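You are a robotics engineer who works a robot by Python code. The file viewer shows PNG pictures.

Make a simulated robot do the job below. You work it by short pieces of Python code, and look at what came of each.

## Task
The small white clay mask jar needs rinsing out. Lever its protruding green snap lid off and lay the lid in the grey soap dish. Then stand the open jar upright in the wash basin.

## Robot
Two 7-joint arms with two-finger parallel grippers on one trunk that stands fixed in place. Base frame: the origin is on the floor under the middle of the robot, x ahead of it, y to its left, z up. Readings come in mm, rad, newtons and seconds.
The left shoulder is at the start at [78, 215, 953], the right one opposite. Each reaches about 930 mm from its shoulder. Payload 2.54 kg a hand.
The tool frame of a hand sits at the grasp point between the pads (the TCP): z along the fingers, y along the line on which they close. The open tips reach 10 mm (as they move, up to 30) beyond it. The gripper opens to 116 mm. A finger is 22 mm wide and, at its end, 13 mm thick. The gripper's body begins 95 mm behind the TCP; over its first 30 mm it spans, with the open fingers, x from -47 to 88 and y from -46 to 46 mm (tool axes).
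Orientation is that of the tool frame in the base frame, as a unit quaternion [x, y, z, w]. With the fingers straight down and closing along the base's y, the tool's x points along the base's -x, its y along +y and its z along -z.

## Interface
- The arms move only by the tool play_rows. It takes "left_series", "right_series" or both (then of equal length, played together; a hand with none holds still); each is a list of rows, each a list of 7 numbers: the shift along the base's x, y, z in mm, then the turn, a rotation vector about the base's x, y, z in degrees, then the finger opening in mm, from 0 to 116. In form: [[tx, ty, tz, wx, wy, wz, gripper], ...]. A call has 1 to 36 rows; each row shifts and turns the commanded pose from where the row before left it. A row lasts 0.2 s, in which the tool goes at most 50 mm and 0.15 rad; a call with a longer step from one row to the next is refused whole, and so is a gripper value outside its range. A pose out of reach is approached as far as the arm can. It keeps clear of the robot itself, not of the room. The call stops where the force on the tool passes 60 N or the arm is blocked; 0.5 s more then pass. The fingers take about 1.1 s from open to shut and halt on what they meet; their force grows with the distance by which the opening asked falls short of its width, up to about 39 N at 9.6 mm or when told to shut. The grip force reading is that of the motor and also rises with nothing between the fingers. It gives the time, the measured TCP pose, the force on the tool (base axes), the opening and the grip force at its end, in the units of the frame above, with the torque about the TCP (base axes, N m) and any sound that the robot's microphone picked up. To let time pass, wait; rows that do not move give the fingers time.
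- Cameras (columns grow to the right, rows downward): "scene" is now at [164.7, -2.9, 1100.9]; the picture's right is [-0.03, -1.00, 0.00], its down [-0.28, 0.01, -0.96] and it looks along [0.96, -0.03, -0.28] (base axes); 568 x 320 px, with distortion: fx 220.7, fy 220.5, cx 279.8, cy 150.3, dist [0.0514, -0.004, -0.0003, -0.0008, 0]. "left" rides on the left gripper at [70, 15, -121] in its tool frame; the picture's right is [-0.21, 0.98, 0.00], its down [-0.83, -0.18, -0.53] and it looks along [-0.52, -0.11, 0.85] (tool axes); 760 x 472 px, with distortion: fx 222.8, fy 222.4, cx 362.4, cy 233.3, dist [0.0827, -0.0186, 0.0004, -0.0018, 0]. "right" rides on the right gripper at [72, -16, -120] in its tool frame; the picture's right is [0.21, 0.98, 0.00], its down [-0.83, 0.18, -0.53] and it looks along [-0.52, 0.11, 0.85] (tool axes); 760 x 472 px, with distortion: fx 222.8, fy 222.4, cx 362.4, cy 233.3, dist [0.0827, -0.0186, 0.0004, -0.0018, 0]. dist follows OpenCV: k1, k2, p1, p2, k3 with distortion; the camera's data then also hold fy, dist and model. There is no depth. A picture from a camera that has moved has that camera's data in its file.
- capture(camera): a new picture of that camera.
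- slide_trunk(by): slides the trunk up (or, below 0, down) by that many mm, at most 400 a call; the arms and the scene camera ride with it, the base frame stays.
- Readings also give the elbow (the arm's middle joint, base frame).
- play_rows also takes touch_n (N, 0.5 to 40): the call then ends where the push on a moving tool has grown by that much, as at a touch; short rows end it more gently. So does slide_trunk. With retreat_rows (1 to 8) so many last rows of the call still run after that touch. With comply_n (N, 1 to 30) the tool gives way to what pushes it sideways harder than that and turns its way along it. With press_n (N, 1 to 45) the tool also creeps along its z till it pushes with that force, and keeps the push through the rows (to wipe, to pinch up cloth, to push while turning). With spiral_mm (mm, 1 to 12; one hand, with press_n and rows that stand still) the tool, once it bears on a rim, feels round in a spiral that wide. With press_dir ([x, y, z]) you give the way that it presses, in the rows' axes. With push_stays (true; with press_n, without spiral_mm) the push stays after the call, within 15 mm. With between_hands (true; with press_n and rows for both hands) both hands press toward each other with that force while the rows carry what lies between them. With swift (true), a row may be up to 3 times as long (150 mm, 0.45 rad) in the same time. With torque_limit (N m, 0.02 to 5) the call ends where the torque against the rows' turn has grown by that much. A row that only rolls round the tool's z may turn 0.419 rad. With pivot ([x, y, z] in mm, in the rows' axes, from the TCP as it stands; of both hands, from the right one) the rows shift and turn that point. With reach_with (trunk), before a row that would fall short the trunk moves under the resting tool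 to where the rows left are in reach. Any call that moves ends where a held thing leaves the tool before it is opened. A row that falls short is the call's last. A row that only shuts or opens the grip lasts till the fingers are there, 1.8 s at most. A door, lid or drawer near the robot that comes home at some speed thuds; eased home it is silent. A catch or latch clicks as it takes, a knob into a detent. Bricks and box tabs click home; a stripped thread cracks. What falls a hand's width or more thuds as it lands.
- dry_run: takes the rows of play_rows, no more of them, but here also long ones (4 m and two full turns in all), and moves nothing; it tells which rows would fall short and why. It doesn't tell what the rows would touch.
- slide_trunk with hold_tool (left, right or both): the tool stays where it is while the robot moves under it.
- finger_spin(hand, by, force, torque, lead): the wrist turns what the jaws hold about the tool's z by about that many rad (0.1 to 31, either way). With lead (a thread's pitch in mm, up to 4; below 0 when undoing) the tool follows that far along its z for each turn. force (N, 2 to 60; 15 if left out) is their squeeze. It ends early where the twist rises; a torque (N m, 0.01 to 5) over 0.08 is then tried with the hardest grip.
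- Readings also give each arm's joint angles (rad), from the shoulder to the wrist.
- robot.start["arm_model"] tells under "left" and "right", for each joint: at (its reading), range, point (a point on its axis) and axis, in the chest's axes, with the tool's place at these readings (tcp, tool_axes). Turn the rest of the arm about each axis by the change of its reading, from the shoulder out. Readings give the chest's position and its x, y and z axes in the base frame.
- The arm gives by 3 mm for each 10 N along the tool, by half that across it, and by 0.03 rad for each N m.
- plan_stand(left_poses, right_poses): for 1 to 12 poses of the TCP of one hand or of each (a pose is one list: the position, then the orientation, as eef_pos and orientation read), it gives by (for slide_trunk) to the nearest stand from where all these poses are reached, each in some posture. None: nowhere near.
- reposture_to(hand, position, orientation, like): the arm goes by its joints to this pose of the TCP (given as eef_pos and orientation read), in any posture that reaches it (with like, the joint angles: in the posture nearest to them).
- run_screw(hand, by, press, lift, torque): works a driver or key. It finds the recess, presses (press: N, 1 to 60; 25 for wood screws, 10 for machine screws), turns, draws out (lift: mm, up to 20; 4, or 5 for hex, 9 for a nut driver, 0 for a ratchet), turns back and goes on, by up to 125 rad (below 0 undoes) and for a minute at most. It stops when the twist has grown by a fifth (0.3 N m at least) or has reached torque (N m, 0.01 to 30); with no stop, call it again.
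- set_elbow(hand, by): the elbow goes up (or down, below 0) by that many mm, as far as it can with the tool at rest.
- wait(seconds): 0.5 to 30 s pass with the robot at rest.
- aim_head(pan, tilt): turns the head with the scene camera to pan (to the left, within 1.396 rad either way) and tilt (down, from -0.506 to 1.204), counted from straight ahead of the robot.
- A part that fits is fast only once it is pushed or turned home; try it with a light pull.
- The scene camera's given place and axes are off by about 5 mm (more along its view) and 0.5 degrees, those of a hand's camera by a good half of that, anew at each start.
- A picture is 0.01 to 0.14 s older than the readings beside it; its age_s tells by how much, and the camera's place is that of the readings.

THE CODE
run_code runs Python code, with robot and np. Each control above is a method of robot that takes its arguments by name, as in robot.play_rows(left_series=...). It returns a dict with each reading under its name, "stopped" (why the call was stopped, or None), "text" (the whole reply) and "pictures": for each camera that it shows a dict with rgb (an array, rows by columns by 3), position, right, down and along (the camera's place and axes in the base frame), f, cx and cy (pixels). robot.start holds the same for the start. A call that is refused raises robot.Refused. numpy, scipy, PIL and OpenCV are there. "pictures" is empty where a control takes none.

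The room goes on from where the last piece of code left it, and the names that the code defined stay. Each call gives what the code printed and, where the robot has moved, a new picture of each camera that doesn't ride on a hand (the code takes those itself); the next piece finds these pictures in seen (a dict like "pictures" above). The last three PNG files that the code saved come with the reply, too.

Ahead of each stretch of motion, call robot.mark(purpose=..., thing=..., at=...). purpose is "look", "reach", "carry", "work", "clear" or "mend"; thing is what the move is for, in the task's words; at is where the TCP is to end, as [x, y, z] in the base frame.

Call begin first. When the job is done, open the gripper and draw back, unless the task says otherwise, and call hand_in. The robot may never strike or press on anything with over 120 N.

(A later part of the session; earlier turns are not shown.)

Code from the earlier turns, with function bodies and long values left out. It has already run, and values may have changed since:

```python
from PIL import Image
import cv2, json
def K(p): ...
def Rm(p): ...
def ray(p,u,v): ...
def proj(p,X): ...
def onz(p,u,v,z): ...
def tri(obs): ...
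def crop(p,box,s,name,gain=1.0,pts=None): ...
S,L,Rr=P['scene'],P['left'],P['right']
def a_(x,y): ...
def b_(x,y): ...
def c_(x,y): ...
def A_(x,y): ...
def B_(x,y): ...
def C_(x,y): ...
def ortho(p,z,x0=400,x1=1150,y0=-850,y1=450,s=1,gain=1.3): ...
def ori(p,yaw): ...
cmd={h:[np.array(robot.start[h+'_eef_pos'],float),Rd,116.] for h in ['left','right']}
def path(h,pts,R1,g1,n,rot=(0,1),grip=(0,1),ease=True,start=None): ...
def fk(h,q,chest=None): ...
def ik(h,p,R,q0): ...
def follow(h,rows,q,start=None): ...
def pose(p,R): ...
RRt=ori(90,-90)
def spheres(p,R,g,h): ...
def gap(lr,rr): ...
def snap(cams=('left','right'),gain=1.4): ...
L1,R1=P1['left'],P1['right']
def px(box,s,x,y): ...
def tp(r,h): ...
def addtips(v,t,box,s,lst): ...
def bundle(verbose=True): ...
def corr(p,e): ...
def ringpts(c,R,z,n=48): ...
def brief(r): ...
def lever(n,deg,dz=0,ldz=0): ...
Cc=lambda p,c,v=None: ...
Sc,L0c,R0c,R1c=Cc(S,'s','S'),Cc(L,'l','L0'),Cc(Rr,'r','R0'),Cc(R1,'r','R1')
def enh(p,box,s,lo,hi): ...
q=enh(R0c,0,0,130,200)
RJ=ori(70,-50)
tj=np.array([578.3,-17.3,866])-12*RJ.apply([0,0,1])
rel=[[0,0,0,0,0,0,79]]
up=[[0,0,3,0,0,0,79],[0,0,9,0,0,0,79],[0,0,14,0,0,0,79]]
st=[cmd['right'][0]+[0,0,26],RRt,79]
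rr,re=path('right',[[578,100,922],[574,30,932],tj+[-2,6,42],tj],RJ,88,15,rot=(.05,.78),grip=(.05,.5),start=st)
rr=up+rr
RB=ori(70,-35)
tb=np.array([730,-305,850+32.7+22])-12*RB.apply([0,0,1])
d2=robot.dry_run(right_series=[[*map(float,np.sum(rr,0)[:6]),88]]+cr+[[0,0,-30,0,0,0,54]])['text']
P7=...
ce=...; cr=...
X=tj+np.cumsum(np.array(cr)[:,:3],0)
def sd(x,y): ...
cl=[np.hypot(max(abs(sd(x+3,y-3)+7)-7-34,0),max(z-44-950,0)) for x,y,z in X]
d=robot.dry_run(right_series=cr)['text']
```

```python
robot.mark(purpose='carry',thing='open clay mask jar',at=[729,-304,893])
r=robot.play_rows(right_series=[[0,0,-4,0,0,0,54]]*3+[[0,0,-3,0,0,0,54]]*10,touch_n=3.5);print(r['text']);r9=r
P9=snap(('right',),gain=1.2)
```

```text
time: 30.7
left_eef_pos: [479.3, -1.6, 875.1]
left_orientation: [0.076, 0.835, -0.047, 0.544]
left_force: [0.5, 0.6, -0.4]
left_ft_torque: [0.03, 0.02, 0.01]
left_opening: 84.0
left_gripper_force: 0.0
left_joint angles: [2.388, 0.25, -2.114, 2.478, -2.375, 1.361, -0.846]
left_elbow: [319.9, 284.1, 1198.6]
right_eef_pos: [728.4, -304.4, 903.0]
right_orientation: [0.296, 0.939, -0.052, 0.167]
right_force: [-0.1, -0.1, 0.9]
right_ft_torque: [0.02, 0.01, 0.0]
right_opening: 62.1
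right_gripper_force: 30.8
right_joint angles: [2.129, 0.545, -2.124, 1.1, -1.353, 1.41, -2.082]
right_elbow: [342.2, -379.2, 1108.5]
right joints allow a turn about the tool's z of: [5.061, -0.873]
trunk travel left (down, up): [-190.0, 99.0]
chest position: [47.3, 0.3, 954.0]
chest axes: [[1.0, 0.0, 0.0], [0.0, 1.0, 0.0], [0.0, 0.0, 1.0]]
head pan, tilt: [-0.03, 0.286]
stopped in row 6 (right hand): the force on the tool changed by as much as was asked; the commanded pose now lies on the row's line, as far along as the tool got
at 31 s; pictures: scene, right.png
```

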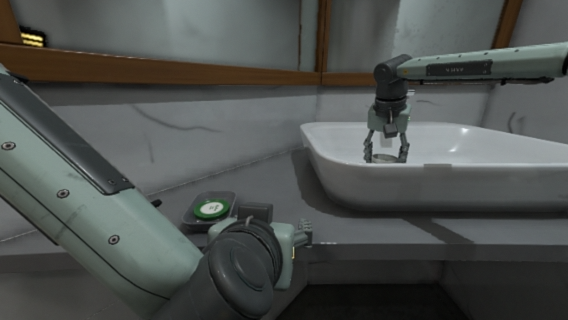

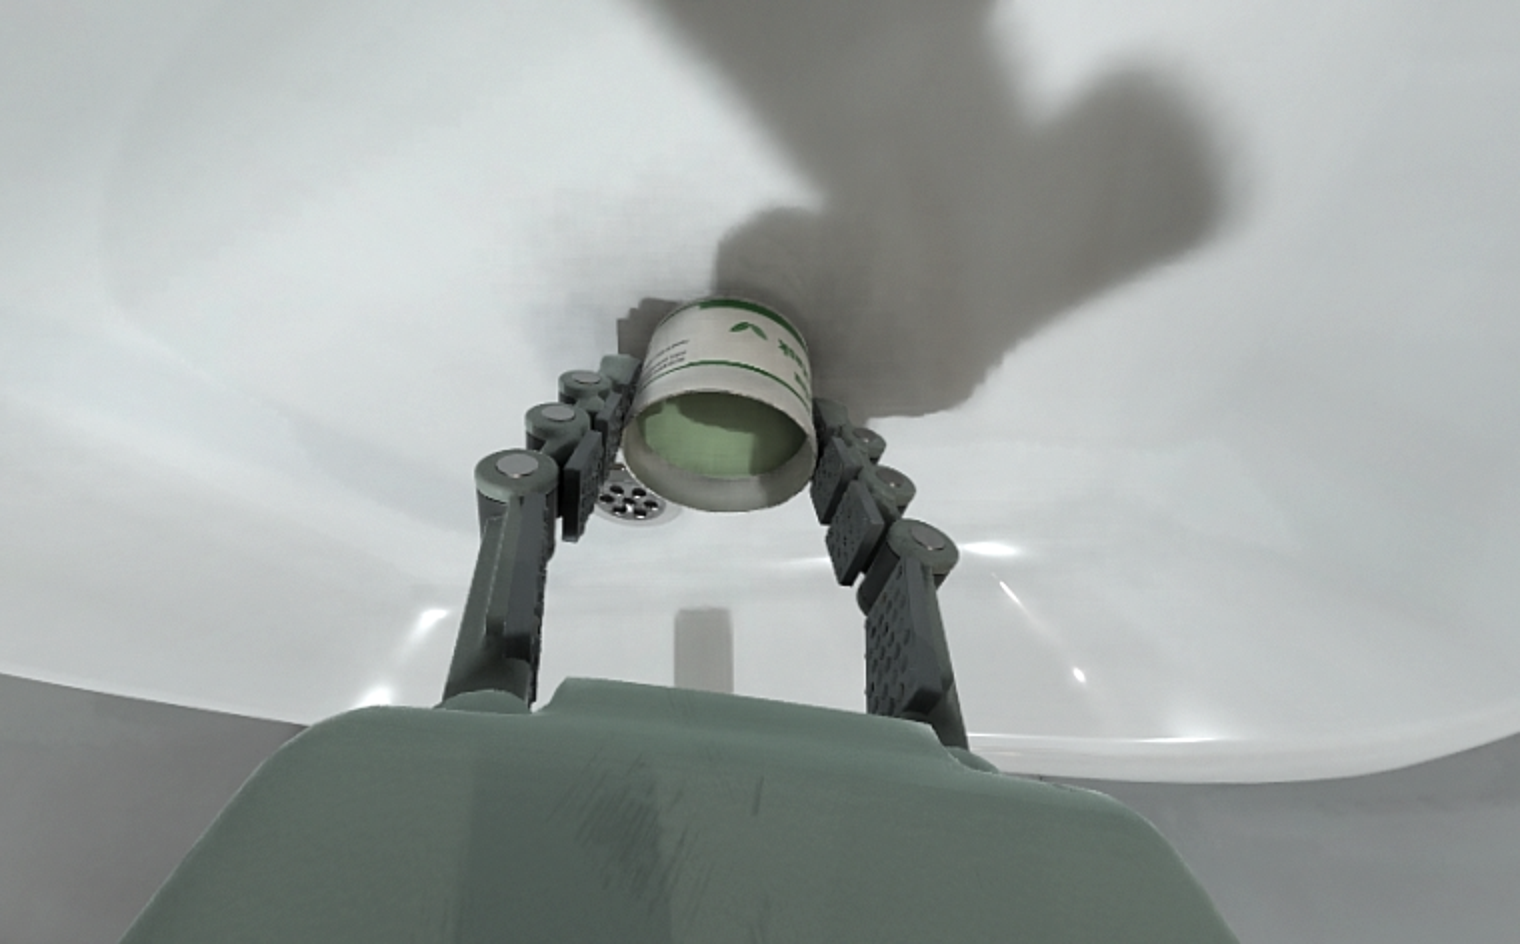

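```python
robot.mark(purpose='clear',thing='open clay mask jar',at=[660,-265,1030])
r=robot.play_rows(right_series=[[0,0,0,0,0,0,g] for g in(64,72,88)]);brief(r);r10=r
P10=snap(('right',),gain=1.2);R10=Cc(P10['right'],'r')
T,R=tp(r,'right');c=T+12*R.apply([0,0,1])
crop(R10,(290,130,430,275),7,'a.png',1.5)
crop(P7['right'],(290,130,430,275),7,'b.png',1.7)
```

```text
t 32.1 stop None []
  left [479.4, -1.5, 875.3] [0.075, 0.835, -0.046, 0.543] F [-0.4, -0.2, -0.5] T [0.01, 0.04, 0.03] 84.0 0.1
  right [728.5, -304.4, 903.0] [0.296, 0.939, -0.052, 0.167] F [-0.7, -0.1, -0.4] T [-0.01, 0.0, 0.0] 88.5 0.1
at 32 s; pictures: scene, right.png, a.png, b.png
```

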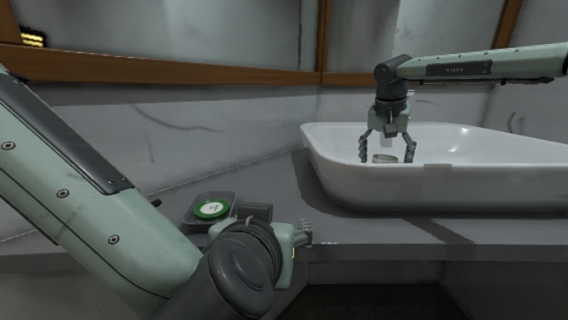

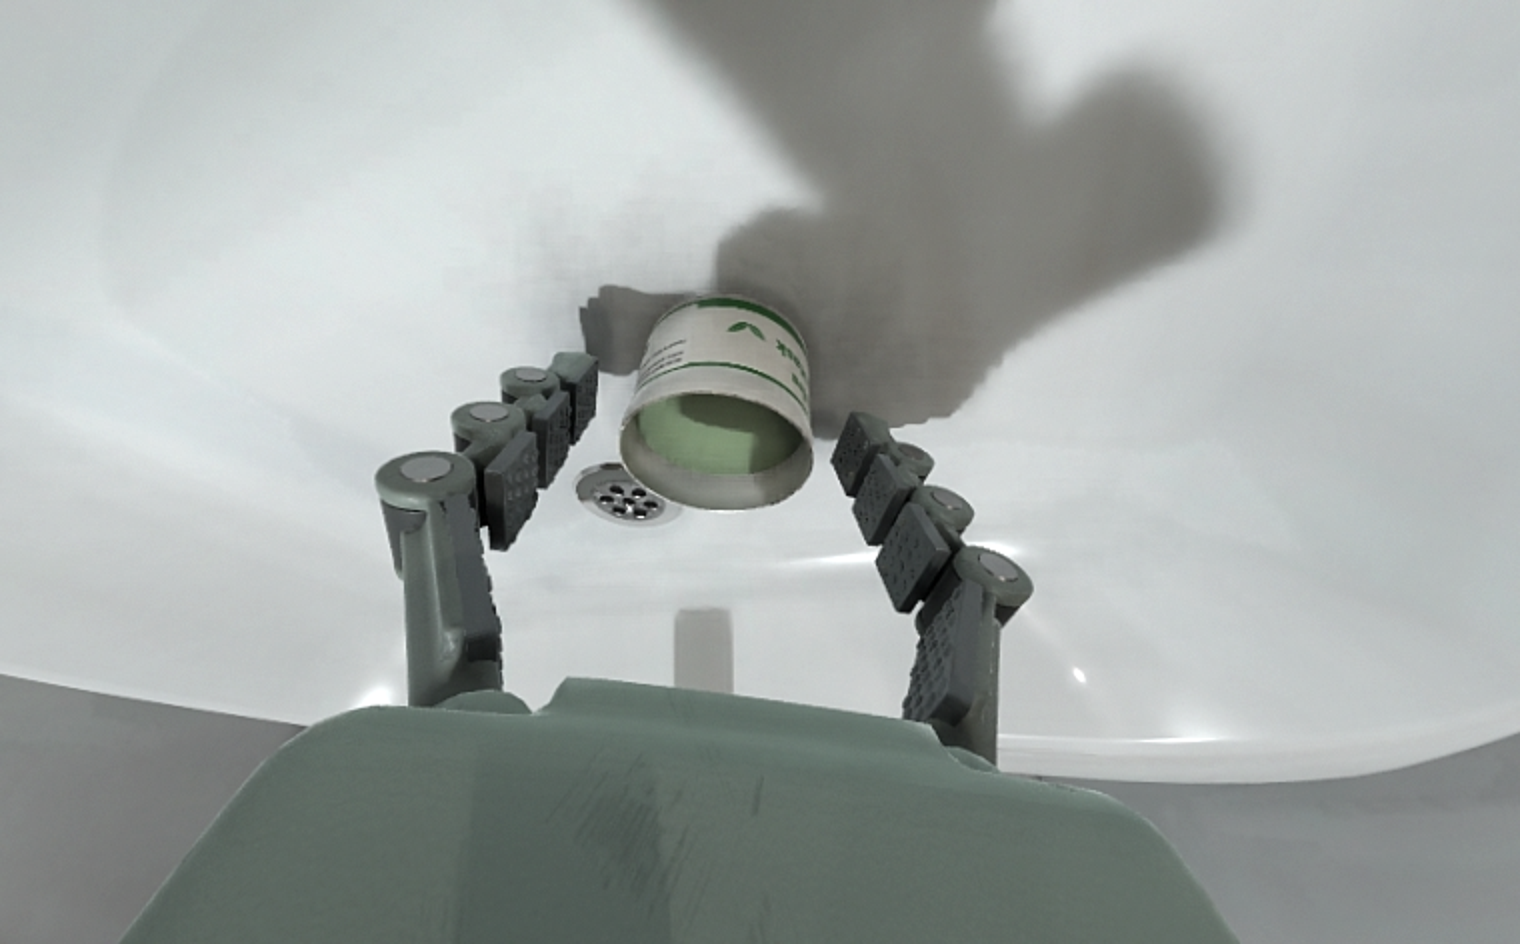

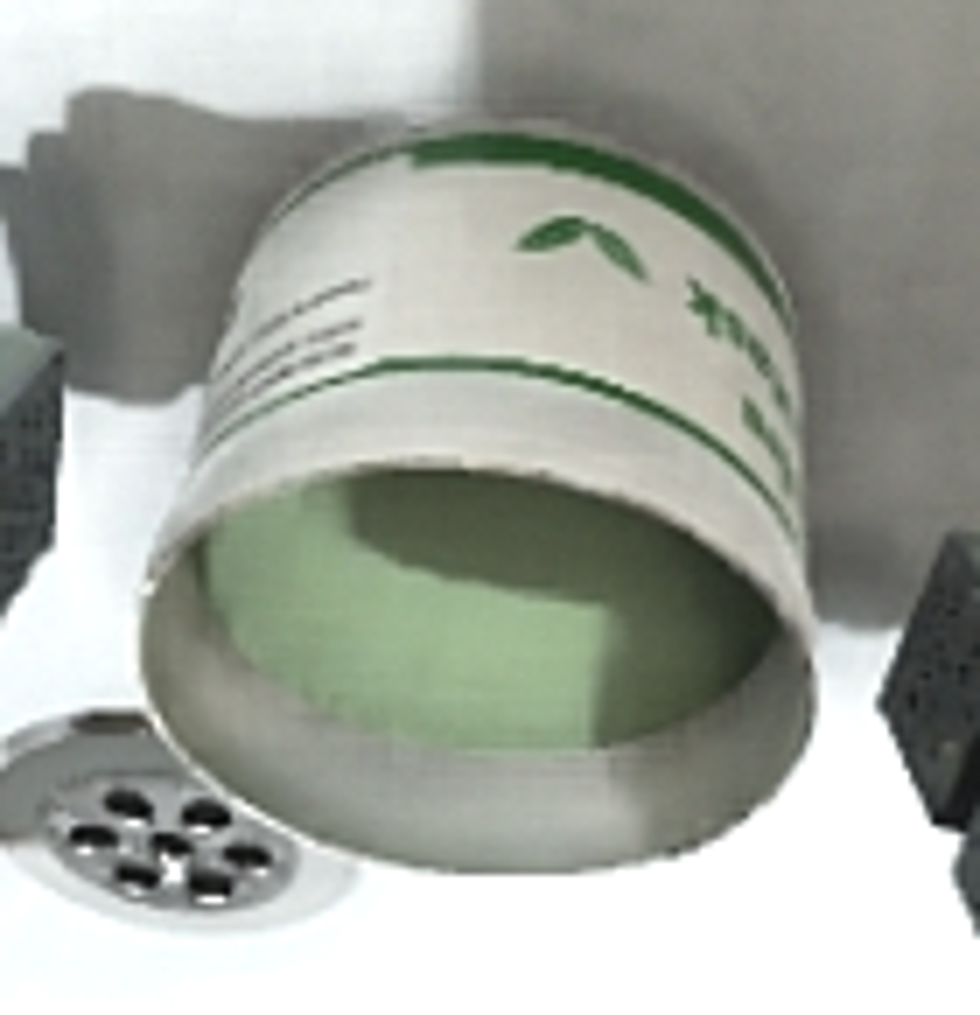

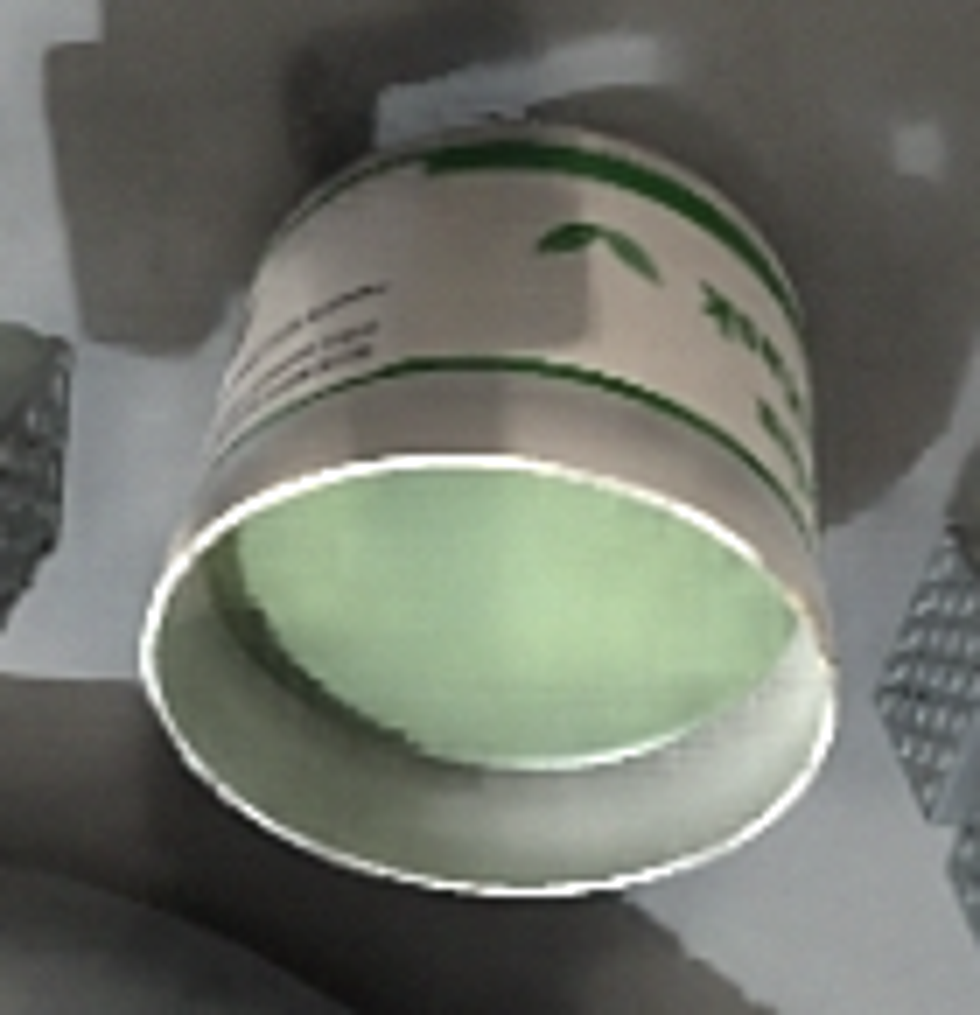

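```python
cmd['right']=[np.array([726.6,-302.6,902.5]),RB,88]
rr,re=path('right',[[716,-295,960],[650,-255,1040]],RB,100,10,grip=(.3,1))
lr,le=path('left',[[462,-22,940]],cmd['left'][1],84,10)
d=robot.dry_run(left_series=lr,right_series=rr)['text'];print(d)
if 'every row' in d:
    robot.mark(purpose='clear',thing='open clay mask jar',at=[650,-255,1040])
    r=robot.play_rows(left_series=lr,right_series=rr);print(r['text'])
    P11=snap(gain=1.3)
```

```text
every row is in reach
time: 34.6
left_eef_pos: [462.1, -21.6, 941.5]
left_orientation: [0.075, 0.835, -0.046, 0.543]
left_force: [-0.3, -0.9, -0.6]
left_ft_torque: [0.02, 0.0, 0.03]
left_opening: 84.0
left_gripper_force: 0.0
left_joint angles: [2.522, 0.29, -1.937, 2.433, -2.115, 1.321, -0.993]
left_elbow: [282.8, 297.3, 1224.3]
right_eef_pos: [651.6, -256.0, 1040.3]
right_orientation: [0.295, 0.939, -0.052, 0.165]
right_force: [-0.6, -0.1, -0.9]
right_ft_torque: [0.02, 0.01, -0.03]
right_opening: 99.0
right_gripper_force: 0.2
right_joint angles: [2.374, 0.524, -2.051, 1.192, -1.257, 1.662, -2.011]
right_elbow: [301.9, -379.7, 1173.7]
left joints allow a turn about the tool's z of: [1.92, -4.538]
right joints allow a turn about the tool's z of: [5.061, -0.873]
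trunk travel left (down, up): [-190.0, 99.0]
chest position: [47.5, 0.2, 953.9]
chest axes: [[1.0, 0.0, -0.0002], [0.0, 1.0, 0.0001], [0.0002, -0.0001, 1.0]]
head pan, tilt: [-0.03, 0.286]
at 35 s; pictures: scene, left.png, right.png
```

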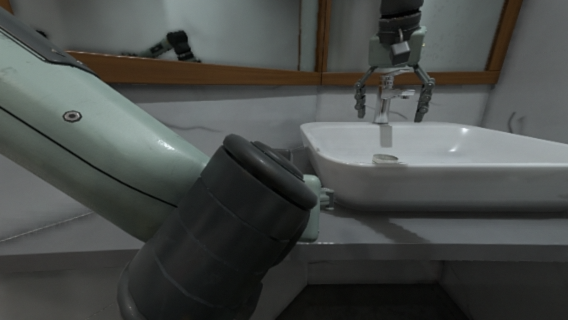

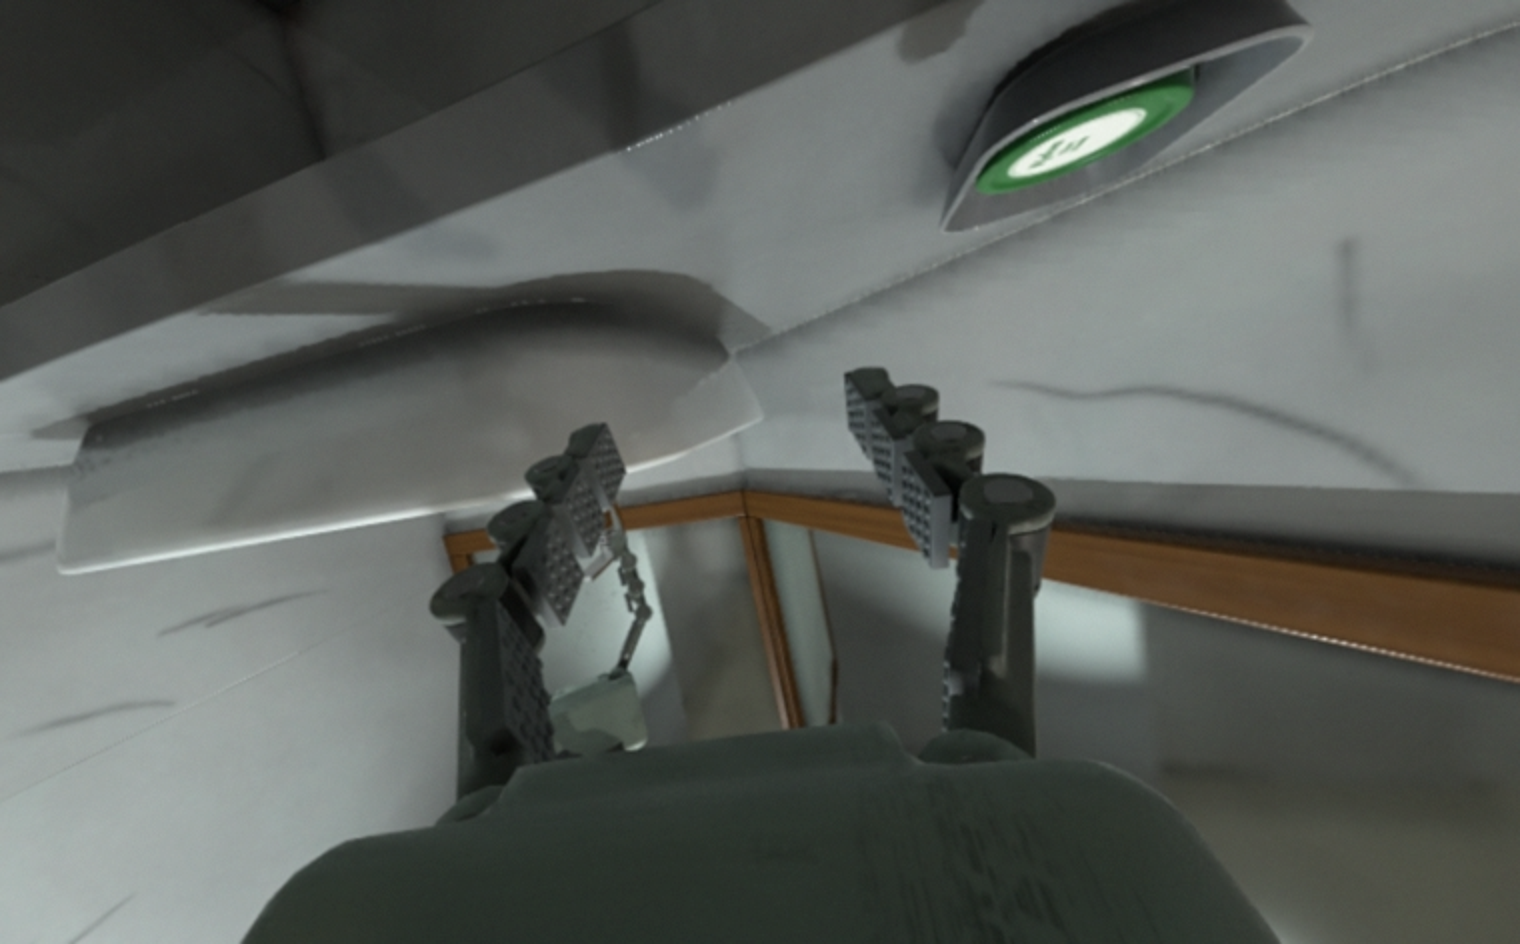

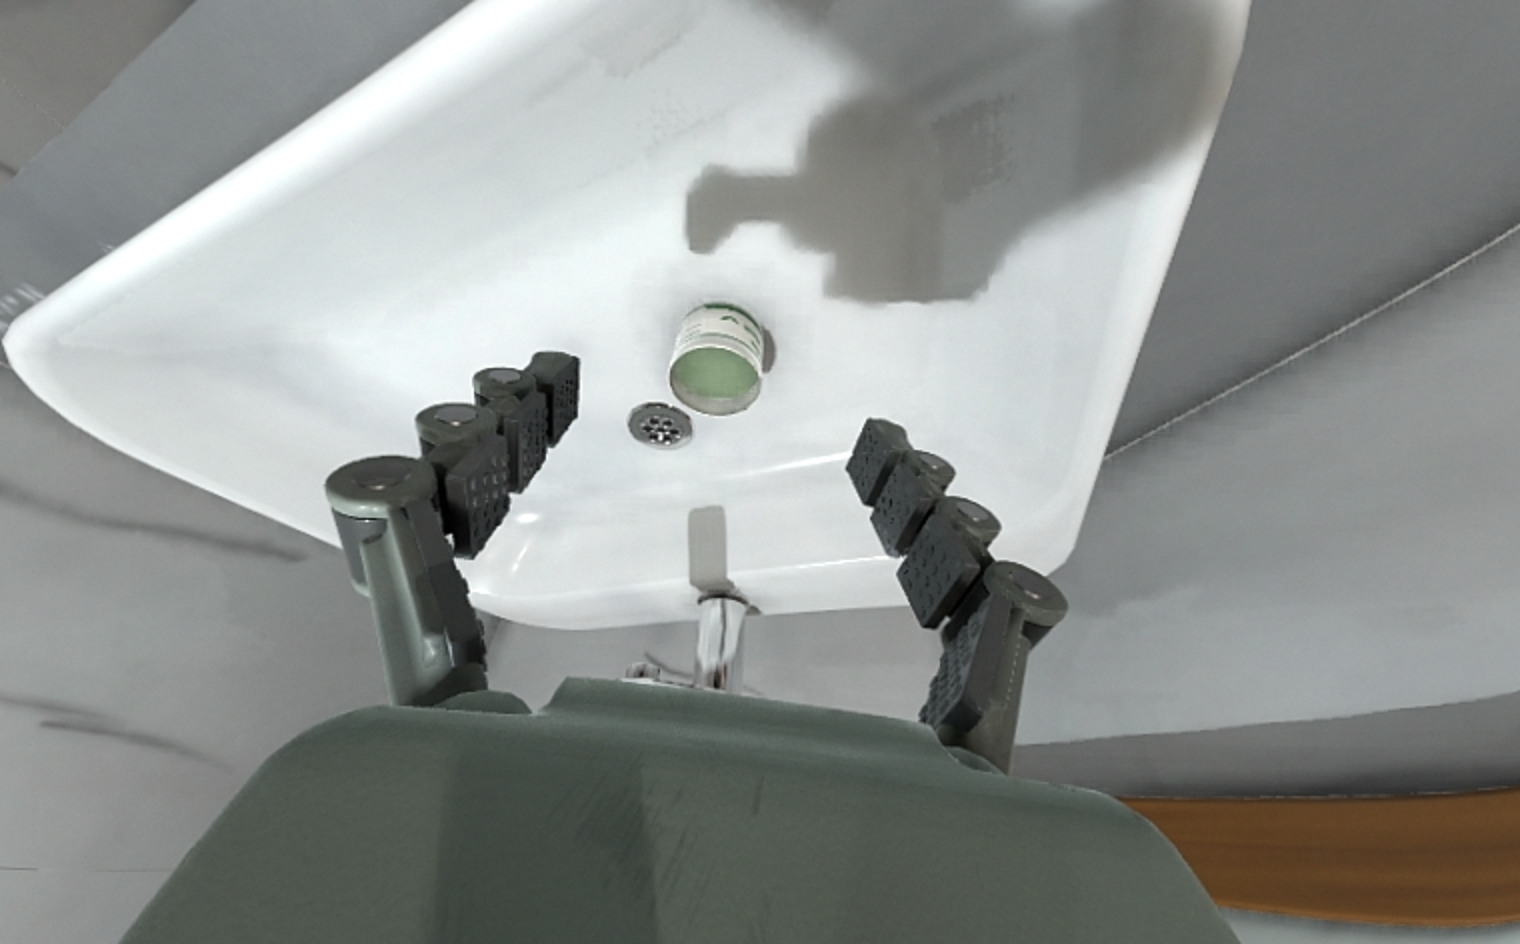

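Request:
hand_in()

```text
Handed in.
```

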